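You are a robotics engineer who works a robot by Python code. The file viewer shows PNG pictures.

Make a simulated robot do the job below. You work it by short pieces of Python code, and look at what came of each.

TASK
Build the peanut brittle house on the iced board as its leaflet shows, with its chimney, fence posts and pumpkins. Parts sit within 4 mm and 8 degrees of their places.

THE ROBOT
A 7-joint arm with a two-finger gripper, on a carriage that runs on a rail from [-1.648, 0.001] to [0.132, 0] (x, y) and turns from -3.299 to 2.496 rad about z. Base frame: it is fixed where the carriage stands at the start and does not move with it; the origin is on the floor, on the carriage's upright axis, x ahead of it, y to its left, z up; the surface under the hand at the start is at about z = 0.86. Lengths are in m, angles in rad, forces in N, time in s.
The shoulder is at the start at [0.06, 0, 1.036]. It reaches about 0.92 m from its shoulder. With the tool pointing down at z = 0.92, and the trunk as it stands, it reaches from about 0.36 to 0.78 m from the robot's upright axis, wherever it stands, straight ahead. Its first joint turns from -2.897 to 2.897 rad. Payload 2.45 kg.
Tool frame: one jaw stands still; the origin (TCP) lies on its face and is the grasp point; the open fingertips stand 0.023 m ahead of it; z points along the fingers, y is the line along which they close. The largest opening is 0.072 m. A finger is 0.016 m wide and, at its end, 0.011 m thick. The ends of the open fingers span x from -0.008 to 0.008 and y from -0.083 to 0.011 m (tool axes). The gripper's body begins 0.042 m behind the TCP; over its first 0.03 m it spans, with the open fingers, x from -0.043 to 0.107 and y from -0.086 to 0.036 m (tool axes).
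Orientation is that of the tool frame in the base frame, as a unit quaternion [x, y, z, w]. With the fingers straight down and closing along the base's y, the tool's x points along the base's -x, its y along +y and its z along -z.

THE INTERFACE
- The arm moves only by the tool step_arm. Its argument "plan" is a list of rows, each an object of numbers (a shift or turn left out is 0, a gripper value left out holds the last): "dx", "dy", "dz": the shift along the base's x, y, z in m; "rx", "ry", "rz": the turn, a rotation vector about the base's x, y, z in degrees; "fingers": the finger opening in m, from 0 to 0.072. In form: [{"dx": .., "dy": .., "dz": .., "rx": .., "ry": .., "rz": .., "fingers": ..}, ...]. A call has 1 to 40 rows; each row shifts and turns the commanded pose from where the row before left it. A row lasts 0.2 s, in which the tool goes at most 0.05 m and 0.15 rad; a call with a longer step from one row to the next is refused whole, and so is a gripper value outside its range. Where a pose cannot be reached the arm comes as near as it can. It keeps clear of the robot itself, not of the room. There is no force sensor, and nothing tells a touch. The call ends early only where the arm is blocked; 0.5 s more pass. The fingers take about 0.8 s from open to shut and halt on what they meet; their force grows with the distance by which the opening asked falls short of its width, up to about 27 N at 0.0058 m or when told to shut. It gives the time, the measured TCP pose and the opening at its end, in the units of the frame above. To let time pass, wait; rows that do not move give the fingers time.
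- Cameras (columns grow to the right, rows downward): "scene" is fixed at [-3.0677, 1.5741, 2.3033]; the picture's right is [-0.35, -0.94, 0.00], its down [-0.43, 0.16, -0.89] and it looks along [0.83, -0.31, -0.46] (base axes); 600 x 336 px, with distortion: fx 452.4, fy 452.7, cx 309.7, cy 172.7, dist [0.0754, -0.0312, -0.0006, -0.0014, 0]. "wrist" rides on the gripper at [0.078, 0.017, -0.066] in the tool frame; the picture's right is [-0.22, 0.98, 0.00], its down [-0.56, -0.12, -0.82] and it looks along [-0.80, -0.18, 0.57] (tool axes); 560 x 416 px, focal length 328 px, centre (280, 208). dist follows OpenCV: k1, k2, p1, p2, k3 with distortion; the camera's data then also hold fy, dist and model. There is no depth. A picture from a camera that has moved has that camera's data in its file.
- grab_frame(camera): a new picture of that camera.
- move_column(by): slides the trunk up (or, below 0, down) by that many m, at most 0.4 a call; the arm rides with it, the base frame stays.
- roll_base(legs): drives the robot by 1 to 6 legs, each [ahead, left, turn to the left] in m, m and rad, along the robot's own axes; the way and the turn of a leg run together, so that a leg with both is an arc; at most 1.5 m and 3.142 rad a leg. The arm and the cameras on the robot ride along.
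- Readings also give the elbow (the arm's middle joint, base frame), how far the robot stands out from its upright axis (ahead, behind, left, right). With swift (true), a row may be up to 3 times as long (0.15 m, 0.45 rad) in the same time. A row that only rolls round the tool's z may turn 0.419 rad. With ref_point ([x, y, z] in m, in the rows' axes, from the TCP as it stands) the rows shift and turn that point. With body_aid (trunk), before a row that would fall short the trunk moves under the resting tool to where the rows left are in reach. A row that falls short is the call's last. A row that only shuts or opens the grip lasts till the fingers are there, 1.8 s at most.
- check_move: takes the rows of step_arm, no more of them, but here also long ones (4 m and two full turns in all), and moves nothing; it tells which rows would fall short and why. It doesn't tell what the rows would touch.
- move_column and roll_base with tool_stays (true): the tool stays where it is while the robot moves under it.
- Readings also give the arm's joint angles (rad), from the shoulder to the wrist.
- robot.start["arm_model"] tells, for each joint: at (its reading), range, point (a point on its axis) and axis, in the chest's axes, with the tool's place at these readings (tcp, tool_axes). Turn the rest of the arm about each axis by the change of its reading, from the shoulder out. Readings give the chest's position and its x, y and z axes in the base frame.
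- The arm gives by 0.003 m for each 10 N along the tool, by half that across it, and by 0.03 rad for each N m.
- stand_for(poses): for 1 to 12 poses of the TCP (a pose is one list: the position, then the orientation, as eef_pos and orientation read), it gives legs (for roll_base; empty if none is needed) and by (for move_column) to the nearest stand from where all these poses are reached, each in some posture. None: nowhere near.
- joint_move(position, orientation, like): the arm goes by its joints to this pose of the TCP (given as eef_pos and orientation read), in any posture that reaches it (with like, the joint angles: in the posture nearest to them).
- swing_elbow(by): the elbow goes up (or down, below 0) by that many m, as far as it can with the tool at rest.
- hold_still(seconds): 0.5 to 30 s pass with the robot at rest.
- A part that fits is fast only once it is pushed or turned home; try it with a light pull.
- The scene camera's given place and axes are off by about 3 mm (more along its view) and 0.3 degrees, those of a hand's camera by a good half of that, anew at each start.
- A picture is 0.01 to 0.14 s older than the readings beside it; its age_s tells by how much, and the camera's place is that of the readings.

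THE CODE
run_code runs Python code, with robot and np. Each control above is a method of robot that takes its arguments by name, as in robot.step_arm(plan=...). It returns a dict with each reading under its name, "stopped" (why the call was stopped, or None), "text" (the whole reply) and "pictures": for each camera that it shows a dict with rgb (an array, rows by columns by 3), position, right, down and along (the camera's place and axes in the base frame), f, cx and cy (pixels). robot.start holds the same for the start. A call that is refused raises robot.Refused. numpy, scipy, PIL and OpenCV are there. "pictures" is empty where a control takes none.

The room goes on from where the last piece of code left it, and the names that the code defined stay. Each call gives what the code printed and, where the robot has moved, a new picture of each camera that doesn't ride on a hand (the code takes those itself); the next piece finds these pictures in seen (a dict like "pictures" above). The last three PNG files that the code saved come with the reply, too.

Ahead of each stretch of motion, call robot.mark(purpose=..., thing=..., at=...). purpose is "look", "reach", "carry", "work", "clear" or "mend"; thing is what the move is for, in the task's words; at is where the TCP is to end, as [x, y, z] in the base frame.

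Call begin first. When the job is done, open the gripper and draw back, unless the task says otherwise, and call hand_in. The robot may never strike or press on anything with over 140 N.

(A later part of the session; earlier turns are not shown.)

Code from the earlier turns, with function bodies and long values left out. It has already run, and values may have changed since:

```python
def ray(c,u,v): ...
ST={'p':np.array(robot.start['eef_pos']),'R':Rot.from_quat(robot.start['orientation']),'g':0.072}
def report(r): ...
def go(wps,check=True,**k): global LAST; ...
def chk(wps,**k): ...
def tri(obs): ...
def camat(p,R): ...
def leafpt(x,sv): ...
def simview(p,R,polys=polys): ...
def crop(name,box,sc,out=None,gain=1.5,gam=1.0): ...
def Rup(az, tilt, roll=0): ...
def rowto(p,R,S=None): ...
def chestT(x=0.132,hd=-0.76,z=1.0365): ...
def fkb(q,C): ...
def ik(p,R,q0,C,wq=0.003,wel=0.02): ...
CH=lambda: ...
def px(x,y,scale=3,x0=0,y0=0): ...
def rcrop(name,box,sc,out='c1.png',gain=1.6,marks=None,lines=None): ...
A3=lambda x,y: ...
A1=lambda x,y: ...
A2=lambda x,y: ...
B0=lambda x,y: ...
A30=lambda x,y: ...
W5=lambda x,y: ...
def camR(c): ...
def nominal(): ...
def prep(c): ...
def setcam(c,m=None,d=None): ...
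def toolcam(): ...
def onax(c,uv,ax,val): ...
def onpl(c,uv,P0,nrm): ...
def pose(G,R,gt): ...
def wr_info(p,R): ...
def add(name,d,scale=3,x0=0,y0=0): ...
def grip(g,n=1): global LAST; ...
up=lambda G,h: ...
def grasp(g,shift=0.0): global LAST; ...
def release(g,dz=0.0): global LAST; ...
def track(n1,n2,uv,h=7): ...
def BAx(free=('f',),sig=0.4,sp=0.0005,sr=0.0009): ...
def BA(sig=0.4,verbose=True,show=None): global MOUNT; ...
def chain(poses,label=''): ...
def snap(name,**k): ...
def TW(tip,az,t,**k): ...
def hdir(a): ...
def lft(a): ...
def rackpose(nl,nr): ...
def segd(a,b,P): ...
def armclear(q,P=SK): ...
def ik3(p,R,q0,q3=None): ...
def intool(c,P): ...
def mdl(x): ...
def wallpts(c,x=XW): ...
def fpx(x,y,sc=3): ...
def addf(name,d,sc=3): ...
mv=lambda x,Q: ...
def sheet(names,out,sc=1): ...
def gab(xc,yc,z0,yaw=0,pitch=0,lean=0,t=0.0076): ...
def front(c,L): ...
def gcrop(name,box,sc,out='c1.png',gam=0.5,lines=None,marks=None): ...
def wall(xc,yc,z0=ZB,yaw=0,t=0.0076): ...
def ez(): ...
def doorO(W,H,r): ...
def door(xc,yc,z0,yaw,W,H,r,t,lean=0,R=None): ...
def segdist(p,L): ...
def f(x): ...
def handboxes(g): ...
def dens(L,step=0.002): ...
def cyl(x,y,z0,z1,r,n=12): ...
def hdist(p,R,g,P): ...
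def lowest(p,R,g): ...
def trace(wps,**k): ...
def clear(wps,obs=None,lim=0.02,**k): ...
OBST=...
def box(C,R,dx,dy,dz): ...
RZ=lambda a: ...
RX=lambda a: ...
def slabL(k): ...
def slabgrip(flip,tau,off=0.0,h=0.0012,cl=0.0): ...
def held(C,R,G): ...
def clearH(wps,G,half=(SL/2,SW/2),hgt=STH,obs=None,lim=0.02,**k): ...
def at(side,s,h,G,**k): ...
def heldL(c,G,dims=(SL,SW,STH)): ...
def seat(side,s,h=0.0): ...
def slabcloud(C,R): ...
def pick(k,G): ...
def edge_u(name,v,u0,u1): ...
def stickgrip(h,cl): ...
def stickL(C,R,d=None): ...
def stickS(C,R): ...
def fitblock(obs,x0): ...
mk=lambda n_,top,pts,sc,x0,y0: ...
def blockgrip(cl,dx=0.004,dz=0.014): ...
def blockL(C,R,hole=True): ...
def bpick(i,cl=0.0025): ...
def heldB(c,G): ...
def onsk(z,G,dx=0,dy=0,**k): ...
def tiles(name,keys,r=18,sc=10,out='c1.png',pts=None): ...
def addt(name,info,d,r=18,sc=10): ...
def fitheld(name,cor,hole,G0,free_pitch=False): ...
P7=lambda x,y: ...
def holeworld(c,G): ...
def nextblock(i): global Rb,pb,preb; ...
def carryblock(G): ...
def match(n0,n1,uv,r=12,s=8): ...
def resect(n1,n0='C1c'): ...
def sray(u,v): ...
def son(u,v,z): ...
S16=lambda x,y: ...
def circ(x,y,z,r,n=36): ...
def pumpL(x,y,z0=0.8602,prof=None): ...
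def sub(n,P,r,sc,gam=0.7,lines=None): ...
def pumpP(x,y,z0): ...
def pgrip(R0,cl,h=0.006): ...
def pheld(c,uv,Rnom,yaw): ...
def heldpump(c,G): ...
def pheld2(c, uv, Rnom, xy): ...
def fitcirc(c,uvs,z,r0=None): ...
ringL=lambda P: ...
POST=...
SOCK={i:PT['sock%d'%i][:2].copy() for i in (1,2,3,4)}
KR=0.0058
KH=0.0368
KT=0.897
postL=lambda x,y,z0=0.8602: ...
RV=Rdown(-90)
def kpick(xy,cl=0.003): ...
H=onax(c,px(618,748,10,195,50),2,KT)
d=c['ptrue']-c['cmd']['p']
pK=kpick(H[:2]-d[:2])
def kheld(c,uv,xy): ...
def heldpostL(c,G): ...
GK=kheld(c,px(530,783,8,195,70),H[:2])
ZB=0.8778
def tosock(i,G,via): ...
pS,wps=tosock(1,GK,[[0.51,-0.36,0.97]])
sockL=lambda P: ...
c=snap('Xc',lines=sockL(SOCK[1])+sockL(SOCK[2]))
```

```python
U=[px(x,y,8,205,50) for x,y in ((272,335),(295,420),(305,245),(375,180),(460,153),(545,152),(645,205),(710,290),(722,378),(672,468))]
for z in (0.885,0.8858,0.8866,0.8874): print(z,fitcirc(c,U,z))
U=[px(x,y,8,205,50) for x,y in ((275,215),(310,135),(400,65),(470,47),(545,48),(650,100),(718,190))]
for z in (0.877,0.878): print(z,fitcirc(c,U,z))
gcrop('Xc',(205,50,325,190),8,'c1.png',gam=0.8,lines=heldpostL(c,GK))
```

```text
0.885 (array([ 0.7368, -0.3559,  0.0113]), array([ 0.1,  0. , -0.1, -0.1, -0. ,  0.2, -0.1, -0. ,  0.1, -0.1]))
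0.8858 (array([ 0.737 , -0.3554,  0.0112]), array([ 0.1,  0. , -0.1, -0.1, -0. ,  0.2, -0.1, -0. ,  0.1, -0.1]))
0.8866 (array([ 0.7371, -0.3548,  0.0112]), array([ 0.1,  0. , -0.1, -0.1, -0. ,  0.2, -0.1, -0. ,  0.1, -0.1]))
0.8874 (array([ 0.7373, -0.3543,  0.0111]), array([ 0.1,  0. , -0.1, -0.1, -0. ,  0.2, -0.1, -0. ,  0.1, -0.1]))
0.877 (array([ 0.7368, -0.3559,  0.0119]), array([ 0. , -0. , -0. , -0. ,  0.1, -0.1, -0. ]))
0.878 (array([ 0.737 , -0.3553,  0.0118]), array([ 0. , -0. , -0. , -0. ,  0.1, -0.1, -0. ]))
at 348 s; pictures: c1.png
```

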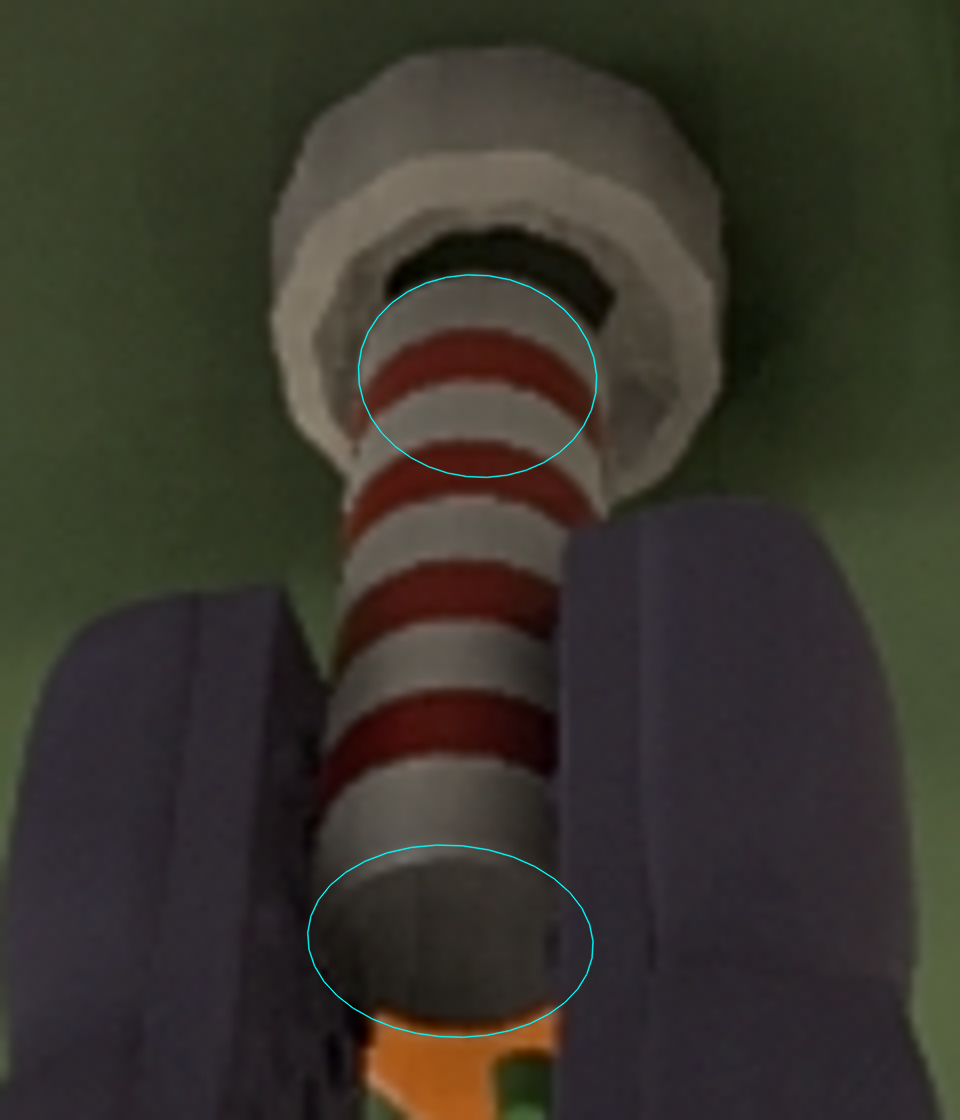

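```python
p0=ST['p'].copy();cor=np.array([0.0003,-0.0015,0])
go([dict(p=p0+cor+[0,0,-0.003],v=0.004,b=0.002),dict(p=p0+cor+[0,0,-0.0135],v=0.005)]);print(ez())
c=snap('Xd',lines=sockL(SOCK[1])+sockL(SOCK[2]));print(heldpump(c,GK),c['ptrue']-c['cmd']['p'])
gcrop('Xd',(205,50,325,190),8,'c1.png',gam=0.8,lines=heldpostL(c,GK))
```

```text
t 348.8 pos [0.7423, -0.3557, 0.923] err mm [-0.7  0.4  2.4] deg [ 0.08 -0.08  0.16] gap 0.0107 q [-0.033, 0.991, 0.438, 1.164, -0.764, 1.26, 0.962] chest z 1.0364 stopped None
[-0.7183  0.4316  2.417 ]
[ 0.7373 -0.3546  0.8786] [-0.0002  0.0009  0.0023]
at 349 s; pictures: scene, Xd.png, c1.png
```

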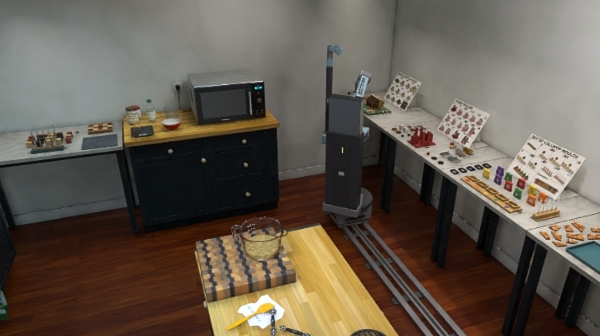

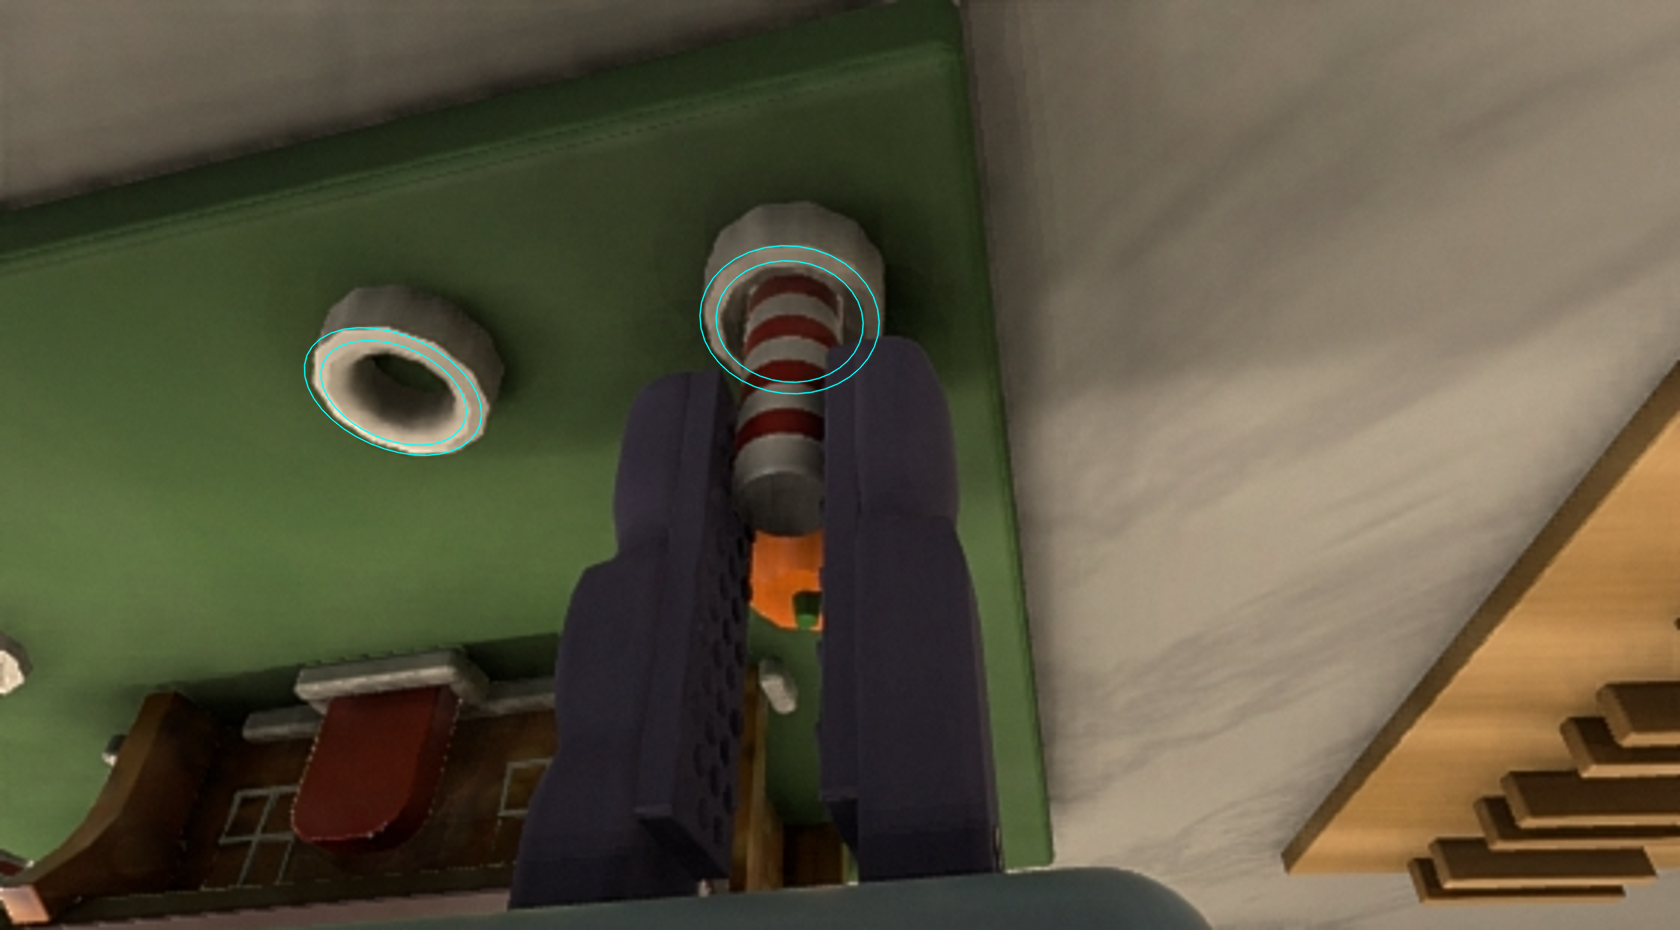

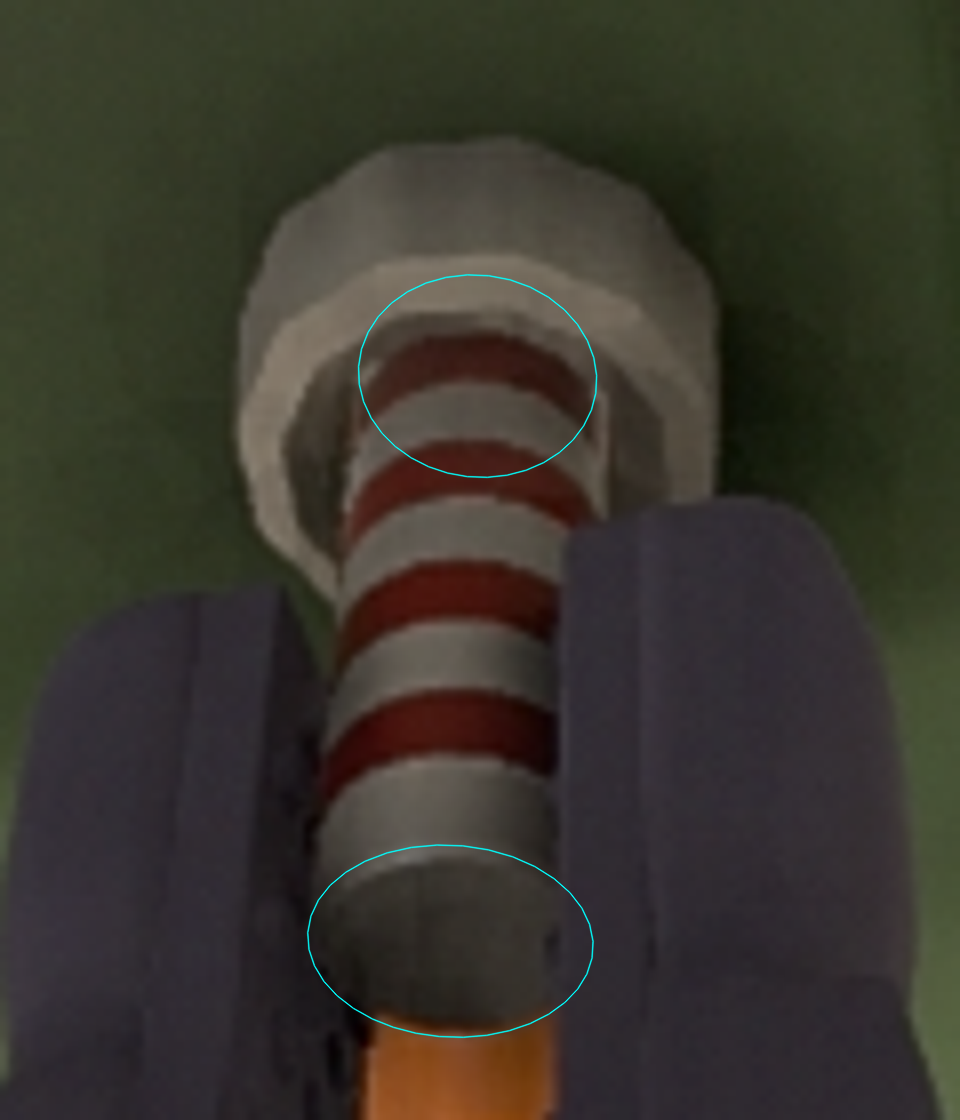

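```python
def nextpost(i,k,name,word_old,word_new,via):
    global c,pK
    OBST['inS%d'%i]=cyl(*SOCK[i],ZB,ZB+KH,KR)
    pK=kpick(POST[k]-[-0.0002,0.0008])
    p0=ST['p']+[0,0,-0.0005];S0=dict(p=p0,R=RV,g=0.022)
    w1=p0+[0.003,0,0.001];w2=w1+[0.001,0,0.036]
    wps=[dict(p=w1,v=0.006,b=0.001),dict(p=w2,v=0.02,b=0.008)]+[dict(p=v_,b=0.04) for v_ in via]+[dict(p=pK+[0.002,0.006,0.048],b=0.015),dict(p=pK+[0,0,0.024],v=0.015)]
    clear(wps,start=S0,v=0.04);clear([dict(p=pK)],start=dict(p=wps[-1]['p'],R=RV,g=0.022))
    chk(wps+[dict(p=pK)],v=0.04);return wps
wps=nextpost(1,3,'Ya','first','second',[[0.49,-0.37,0.96]])
```

```text
clearance: sockets 11.1 mm (fixtip, row 0.0/14); post3 8.2 mm (fixtip, row 14.0/14); inS1 0.2 mm (fixtip, row 0.0/14) | lowest z 0.8971
clearance: board 3.5 mm (fixtip, row 3.0/3); post3 3.2 mm (fixtip, row 1.3/3) | lowest z 0.8805
16 rows
every row is in reach
at 349 s; pictures: scene
```

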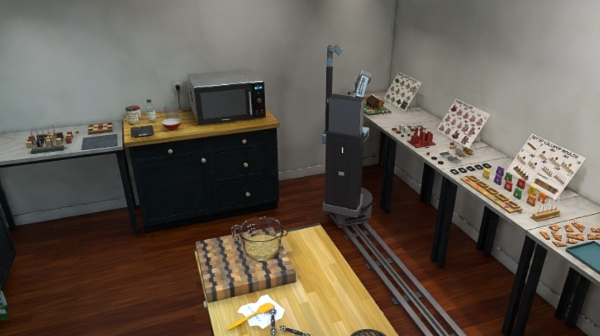

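```python
robot.mark(purpose='clear',thing='first fence post',at=[float(v) for v in wps[1]['p']])
release(0.022,-0.0005)
c=snap('Xe',save=False);gcrop('Xe',(195,50,325,190),6,'c2.png',gam=0.8,lines=heldpostL(c,GK))
robot.mark(purpose='reach',thing='second fence post',at=[float(v) for v in pK])
go(wps,v=0.04)
c=snap('Ya',lines=postL(*POST[3]))
gcrop('Ya',(195,50,295,150),10,'c1.png',gam=0.8)
```

```text
t 349.7 pos [0.7423, -0.3544, 0.9209] err mm [-0.7  1.7  0.8] deg [ 0.08 -0.08  0.16] gap 0.0215 q [-0.035, 0.993, 0.438, 1.166, -0.763, 1.255, 0.965] chest z 1.0363 stopped None
t 353.0 pos [0.4461, -0.4706, 0.927] err mm [-0.5  0.9 -0.5] deg [ 0.08 -0.08  0.16] gap 0.0215 q [0.59, 0.698, 0.48, 1.813, -0.677, 0.864, 0.726] chest z 1.0366 stopped None
at 353 s; pictures: scene, c2.png, Ya.png, c1.png
```

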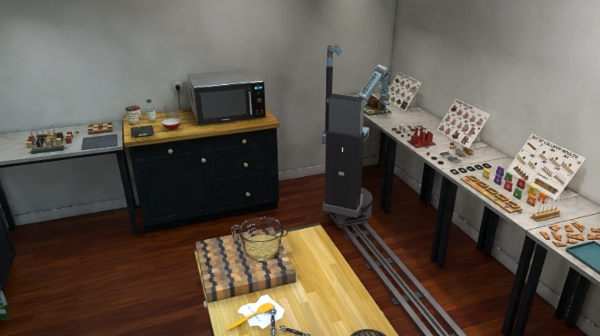

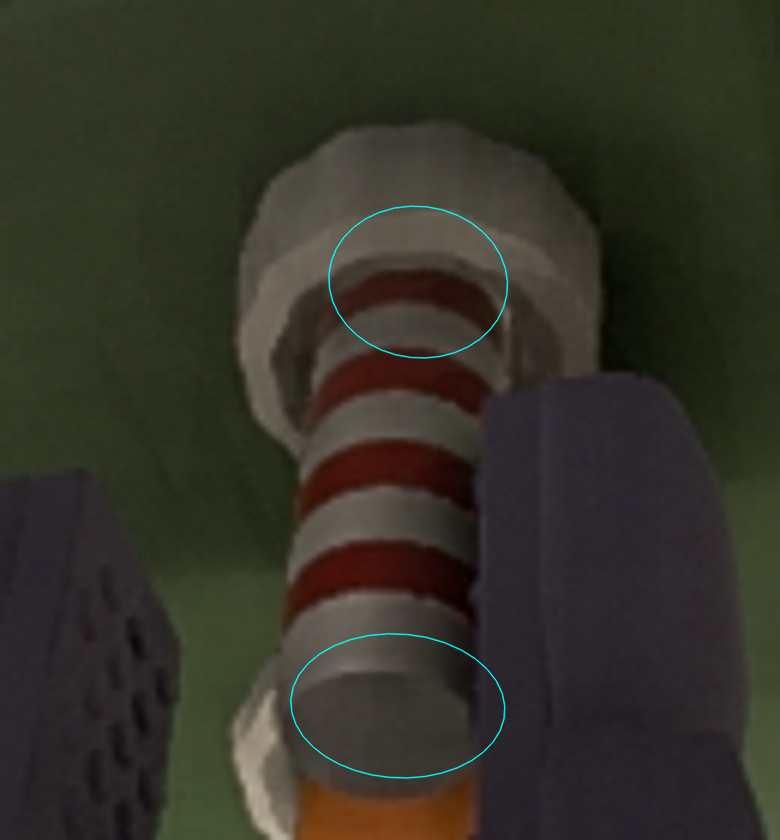

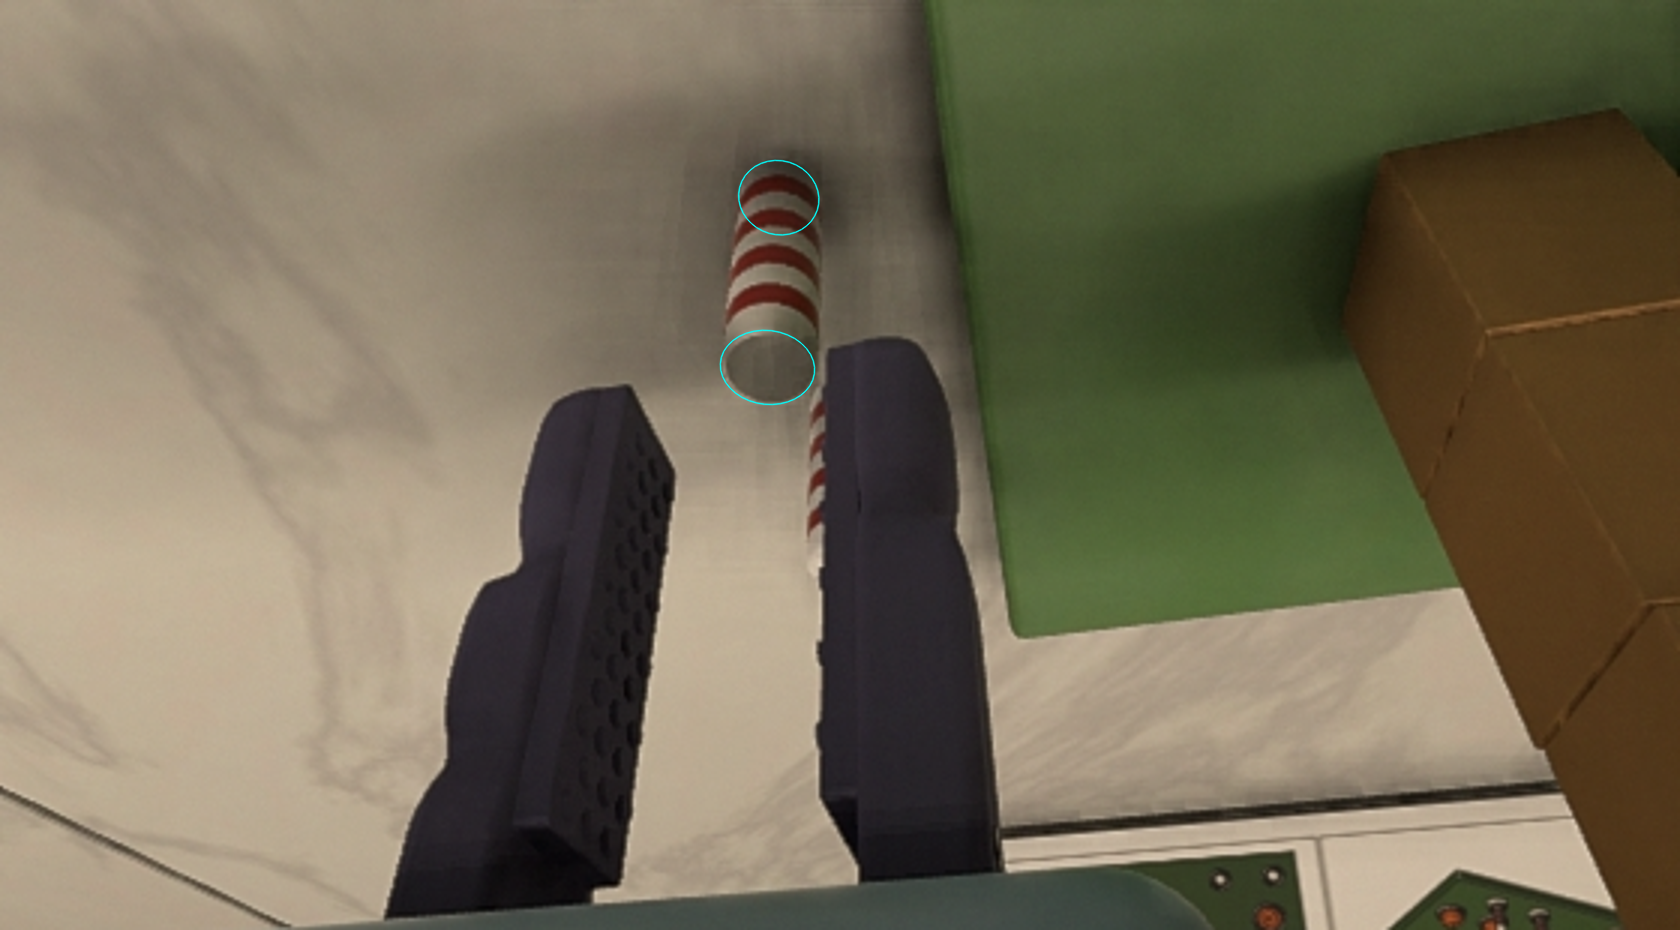

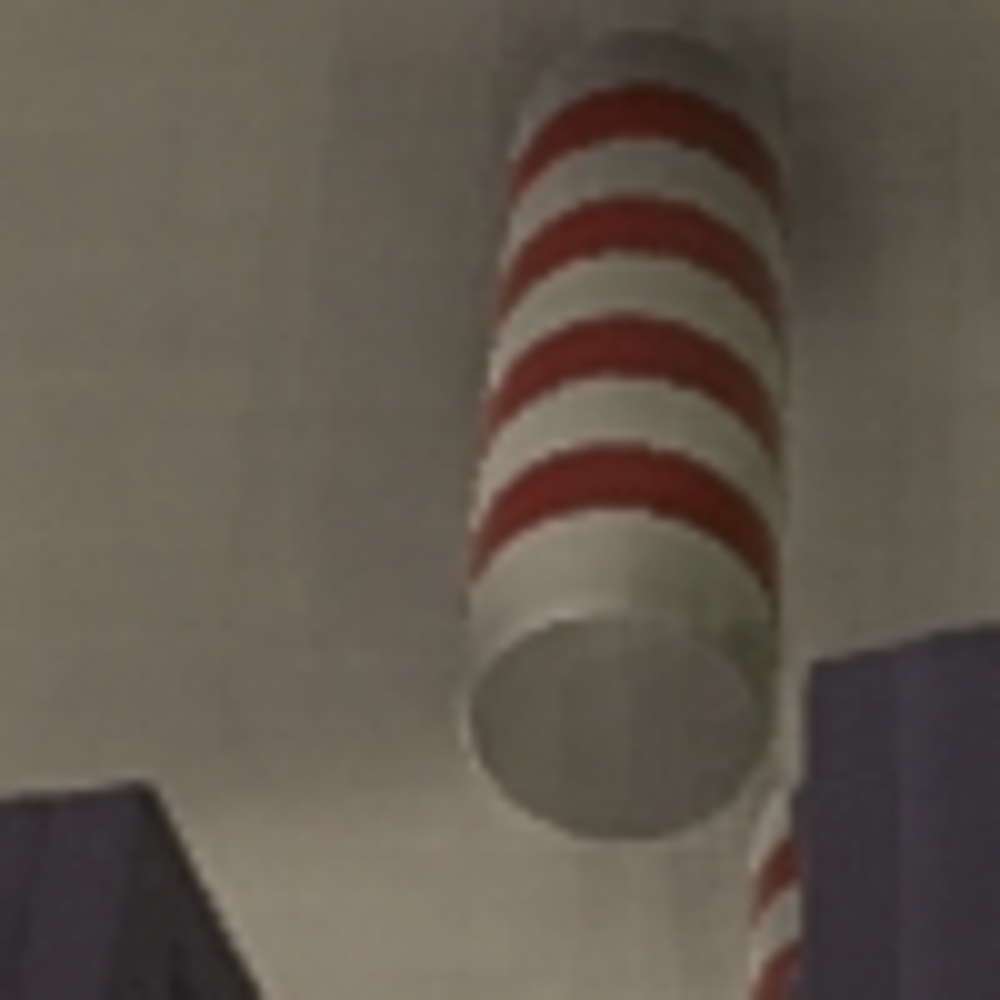

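```python
def takepost(uv,k,name):
    global c,H,pK
    H=onax(c,uv,2,KT); d=c['ptrue']-c['cmd']['p']; print(H,d,POST[k])
    pK=kpick(H[:2]-d[:2]);print(pK)
    wps=[dict(p=pK+[0,0,0.019],v=0.008,b=0.003),dict(p=pK,v=0.009)]
    clear(wps)
    go(wps);print(ez())
    grasp(0.005,0.0028)
    c=snap(name);gcrop(name,(195,70,305,210),8,'c1.png',gam=0.8)
takepost(px(618,728,10,195,50),3,'Yb')
```

```text
[ 0.438  -0.4707  0.897 ] [-0.0002  0.0008  0.0005] [ 0.4376 -0.4707]
[ 0.447  -0.4716  0.9035]
clearance: board 3.5 mm (fixtip, row 4.0/4); post3 3.6 mm (fixtip, row 1.7/4) | lowest z 0.8805
t 354.3 pos [0.4462, -0.4695, 0.9048] err mm [-0.8  2.1  1.3] deg [ 0.08 -0.08  0.16] gap 0.0215 q [0.571, 0.737, 0.452, 1.826, -0.686, 0.803, 0.764] chest z 1.0366 stopped None
[-0.8115  2.0519  1.3   ]
t 355.5 pos [0.443, -0.4699, 0.9042] err mm [-1.2  1.7  0.7] deg [ 0.08 -0.08  0.16] gap 0.0105 q [0.576, 0.735, 0.452, 1.829, -0.684, 0.801, 0.761] chest z 1.0366 stopped None
at 356 s; pictures: scene, Yb.png, c1.png
```

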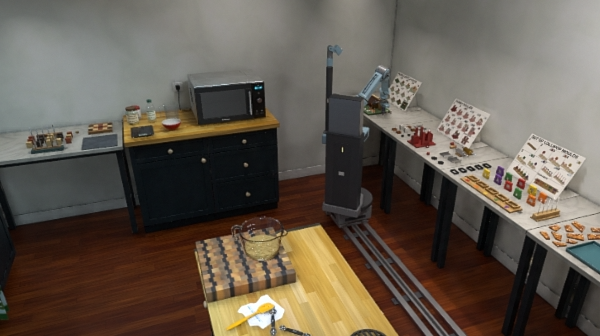

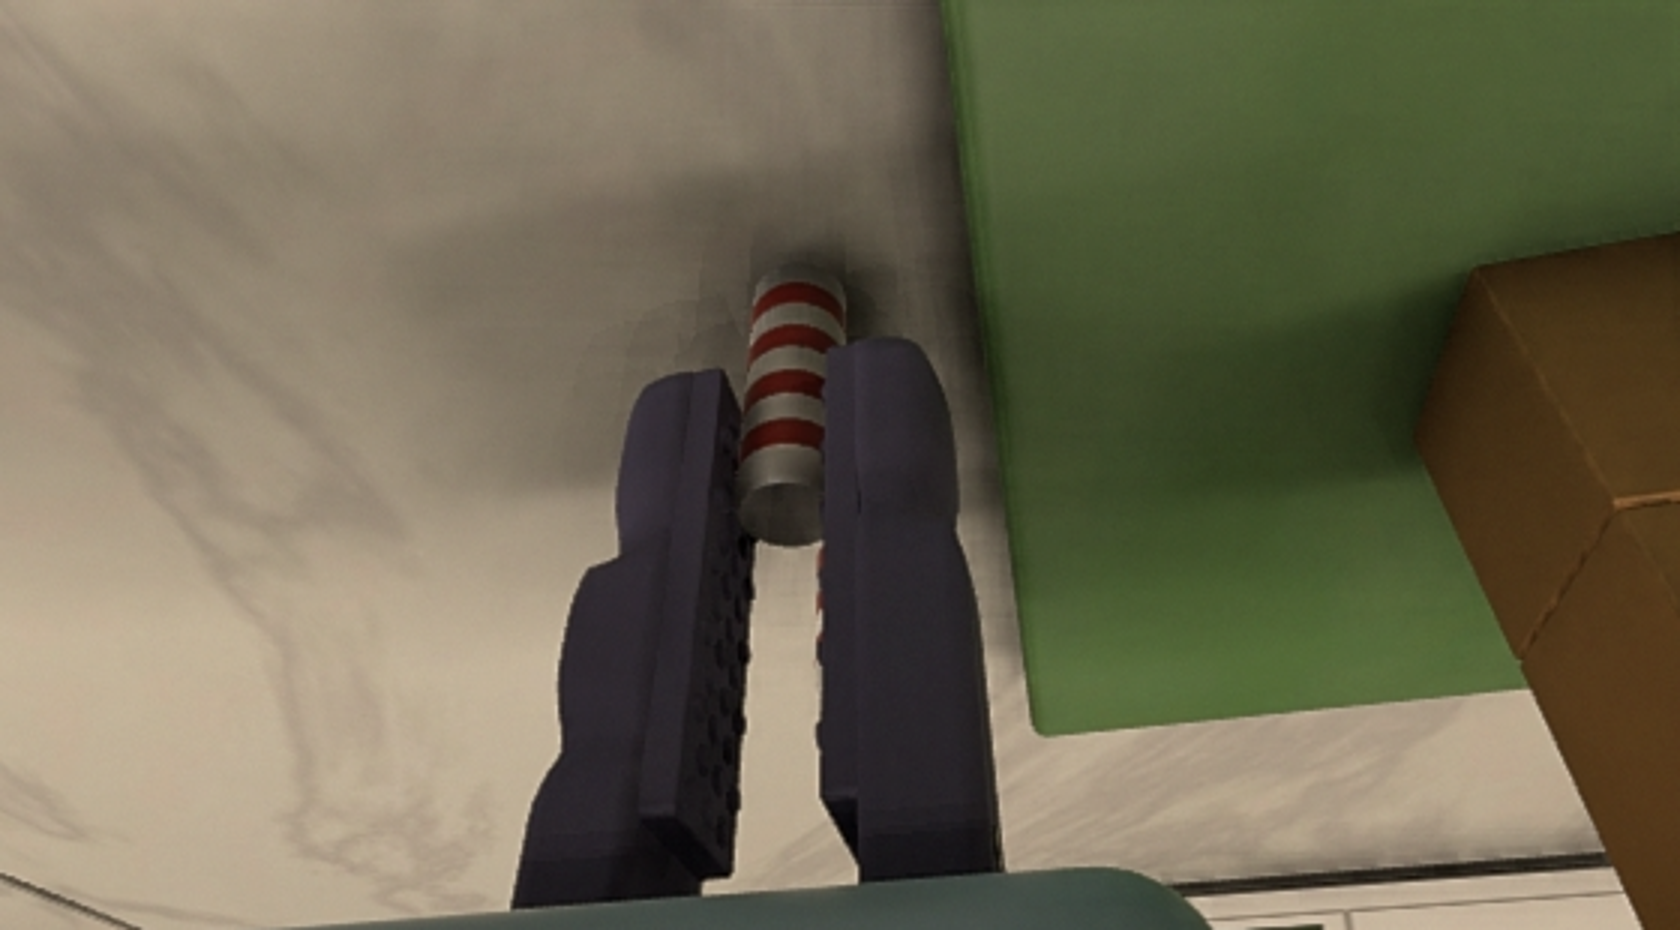

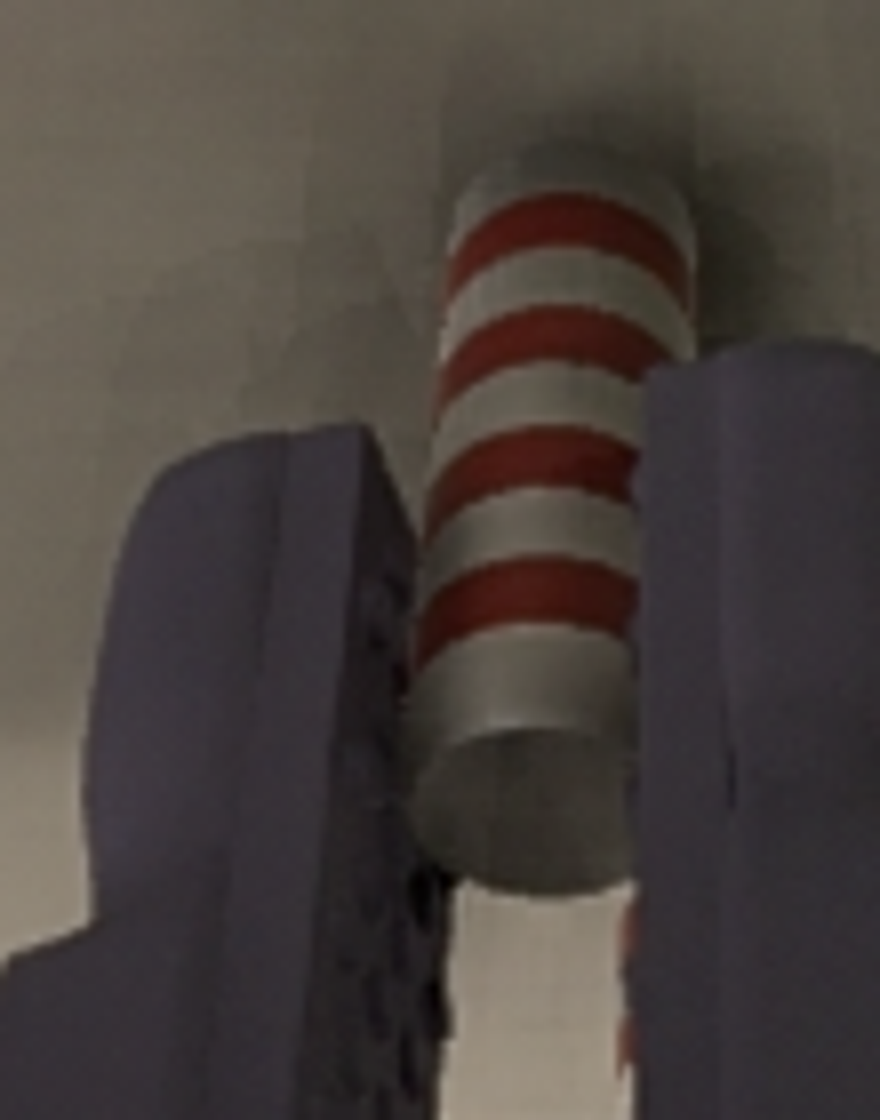

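```python
GK=kheld(c,px(543,812,8,195,70),H[:2]);print(GK[0])
OBST.pop('post3')
pS,wps=tosock(2,GK,[[0.50,-0.365,0.97]])
for w in wps[-2:]: w['p']=w['p']+[0.0003,-0.001,0]
clear(wps,v=0.04);clearH(wps,GK,half=(KR,KR),hgt=KH,v=0.04);chk(wps+[dict(p=pS)],v=0.04)
clear([dict(p=pS)],start=dict(p=wps[-1]['p'],R=RV,g=0.022));print(pS)
```

```text
miss [ 0.0007 -0.0006  0.0005]
foot in tool [-0.0007 -0.0055  0.0438]
[0.0055 0.0007 0.0438]
clearance: board 3.5 mm (fixtip, row 0.0/13) | lowest z 0.8805
held part clearance: sockets 5.1 mm (row 13.0/13); board 11.9 mm (row 1.3/13)
14 rows
every row is in reach
clearance: sockets 12.6 mm (fixtip, row 2.0/2) | lowest z 0.8986
[ 0.6875 -0.3531  0.9216]
at 356 s; pictures: scene
```

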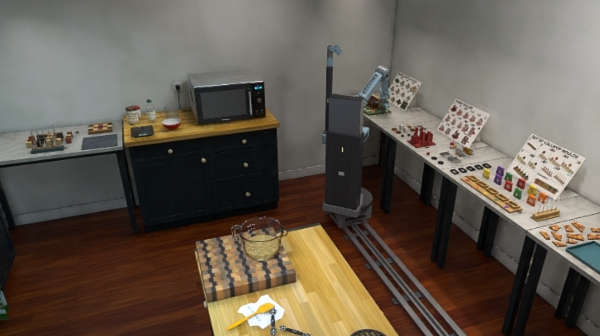

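```python
robot.mark(purpose='carry',thing='second fence post',at=[float(v) for v in pS])
go(wps,v=0.04)
c=snap('Yc',lines=sockL(SOCK[2])+sockL(SOCK[3])+postL(*SOCK[1],z0=ZB)[1:]);print(heldpump(c,GK),c['ptrue']-c['cmd']['p'])
gcrop('Yc',(205,50,325,190),8,'c1.png',gam=0.8,lines=heldpostL(c,GK))
```

```text
t 358.5 pos [0.6872, -0.352, 0.9362] err mm [-0.6  2.1  2.6] deg [ 0.08 -0.08  0.16] gap 0.0105 q [0.066, 0.866, 0.476, 1.417, -0.744, 1.129, 1.028] chest z 1.0364 stopped None
[ 0.6822 -0.353   0.8921] [-0.0002  0.0018  0.0023]
at 358 s; pictures: scene, Yc.png, c1.png
```

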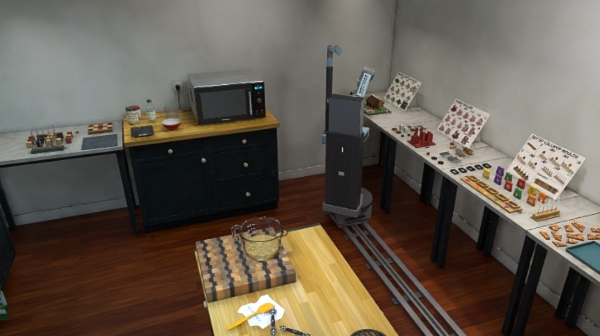

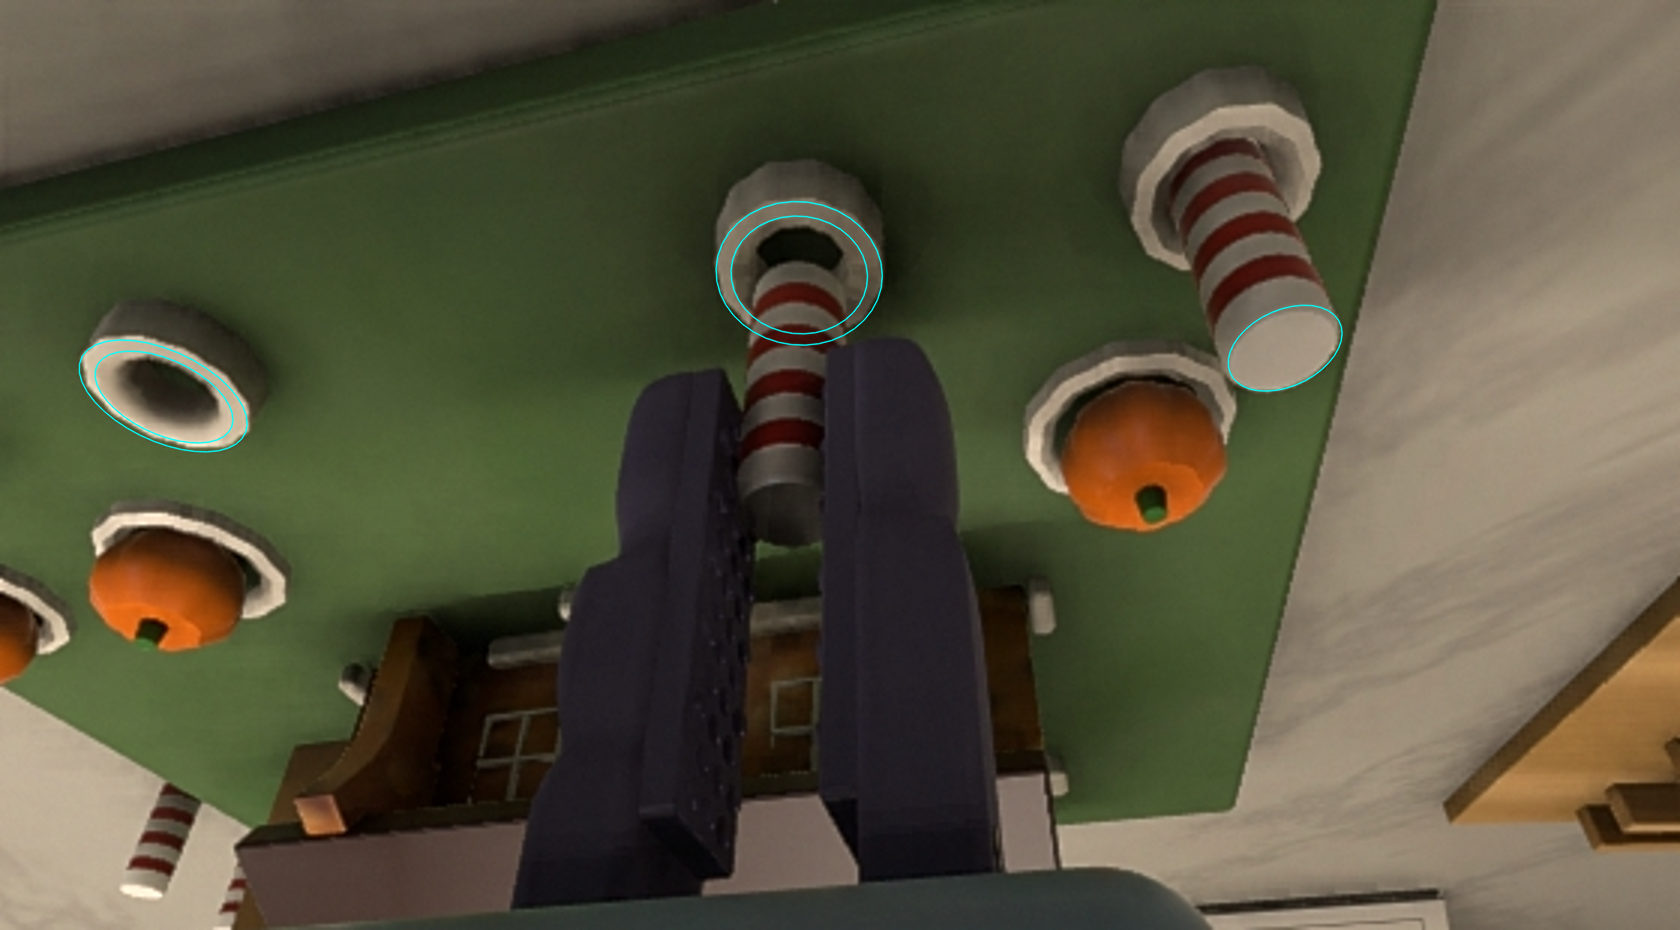

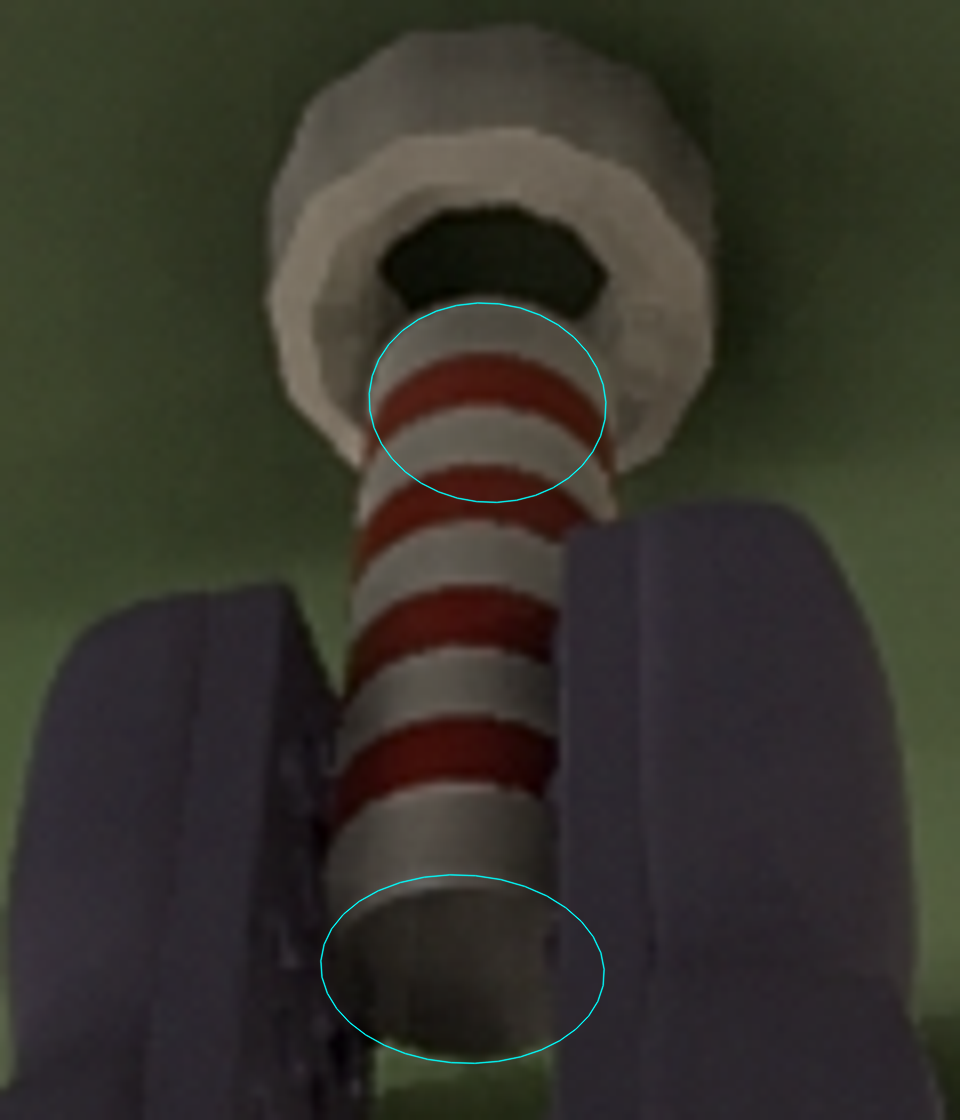

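```python
p0=ST['p'].copy();cor=np.array([-0.0001,-0.0005,0])
go([dict(p=p0+cor+[0,0,-0.004],v=0.005,b=0.002),dict(p=p0+cor+[0,0,-0.0135],v=0.005)]);print(ez())
c=snap('Yd',save=False);print(heldpump(c,GK),c['ptrue']-c['cmd']['p'])
gcrop('Yd',(205,50,325,190),8,'c1.png',gam=0.8,lines=heldpostL(c,GK)+sockL(SOCK[2]))
wps=nextpost(2,2,'Za','second','third',[[0.485,-0.375,0.96]])
```

```text
t 359.3 pos [0.6874, -0.3535, 0.9228] err mm [-0.3  1.1  2.7] deg [ 0.08 -0.08  0.16] gap 0.0105 q [0.065, 0.883, 0.468, 1.422, -0.742, 1.101, 1.042] chest z 1.0365 stopped None
[-0.2689  1.1223  2.6531]
[ 0.6824 -0.3548  0.8786] [0.0002 0.0005 0.0023]
clearance: sockets 10.6 mm (fixtip, row 0.0/14); chim3 18.9 mm (body, row 9.7/14); post2 8.2 mm (fixtip, row 14.0/14); inS2 -0.1 mm (fixtip, row 0.0/14) | lowest z 0.8966
clearance: board 3.5 mm (fixtip, row 3.0/3); post2 3.2 mm (fixtip, row 1.3/3) | lowest z 0.8805
15 rows
every row is in reach
at 359 s; pictures: scene, c1.png
```

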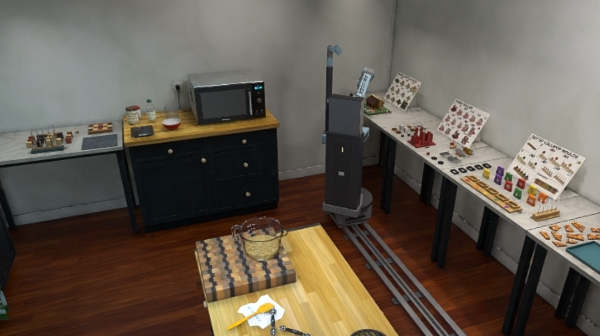

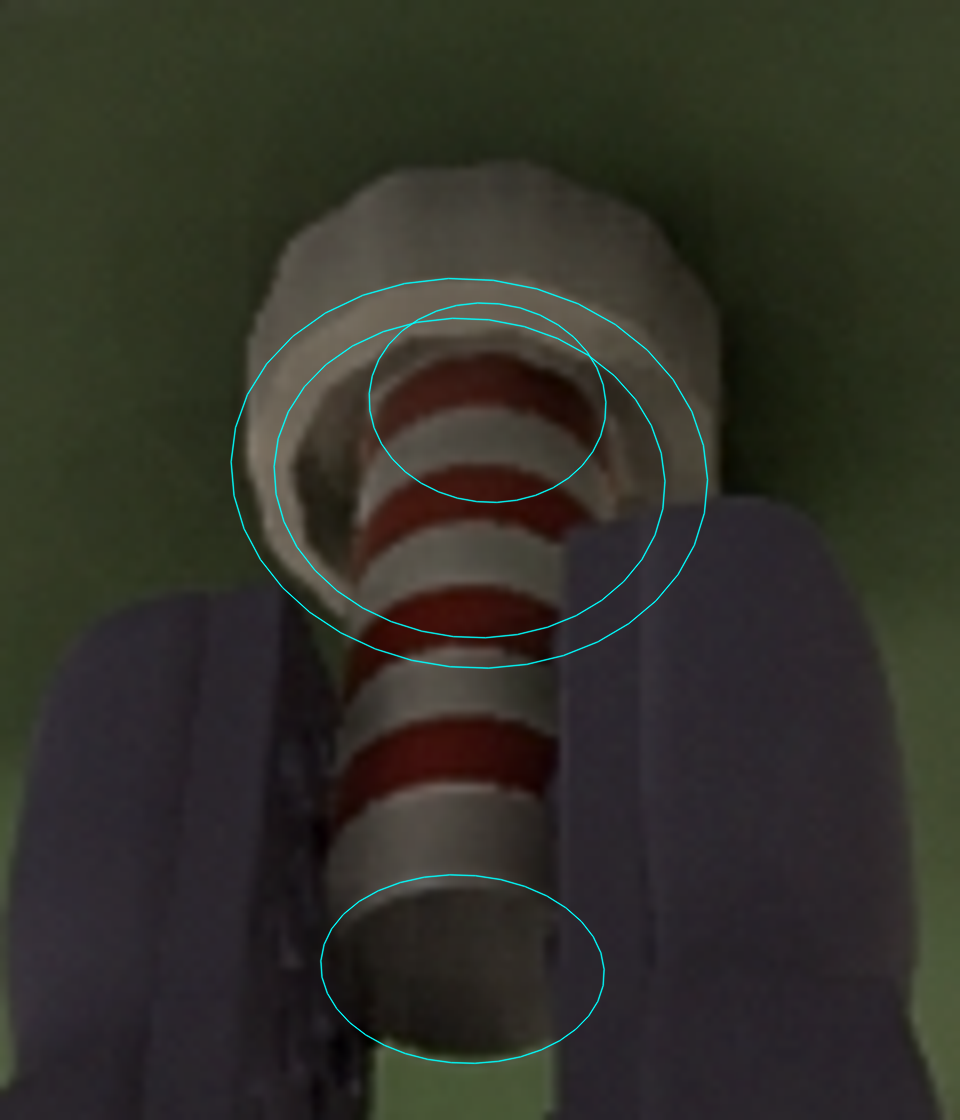

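```python
wps=nextpost(2,2,'Za','second','third',[[0.47,-0.372,0.962]])
robot.mark(purpose='clear',thing='second fence post',at=[float(v) for v in wps[1]['p']])
release(0.022)
c=snap('Ye',save=False);gcrop('Ye',(195,50,325,190),6,'c2.png',gam=0.8,lines=heldpostL(c,GK))
robot.mark(purpose='reach',thing='third fence post',at=[float(v) for v in pK])
go(wps,v=0.04)
c=snap('Za',lines=postL(*POST[2]))
gcrop('Za',(195,50,295,150),10,'c1.png',gam=0.8)
```

```text
clearance: sockets 10.6 mm (fixtip, row 0.0/14); post2 8.2 mm (fixtip, row 14.0/14); inS2 -0.1 mm (fixtip, row 0.0/14) | lowest z 0.8966
clearance: board 3.5 mm (fixtip, row 3.0/3); post2 3.2 mm (fixtip, row 1.3/3) | lowest z 0.8805
16 rows
every row is in reach
t 359.8 pos [0.6874, -0.3528, 0.921] err mm [-0.3  1.8  0.9] deg [0.   0.   0.16] gap 0.0223 q [0.063, 0.885, 0.468, 1.424, -0.742, 1.098, 1.044] chest z 1.0364 stopped None
t 363.1 pos [0.4468, -0.5102, 0.9282] err mm [-0.7  1.1  0.7] deg [ 0.08 -0.08  0.16] gap 0.0223 q [0.613, 0.763, 0.487, 1.677, -0.709, 0.953, 0.644] chest z 1.0374 stopped None
at 363 s; pictures: scene, c2.png, Za.png, c1.png
```

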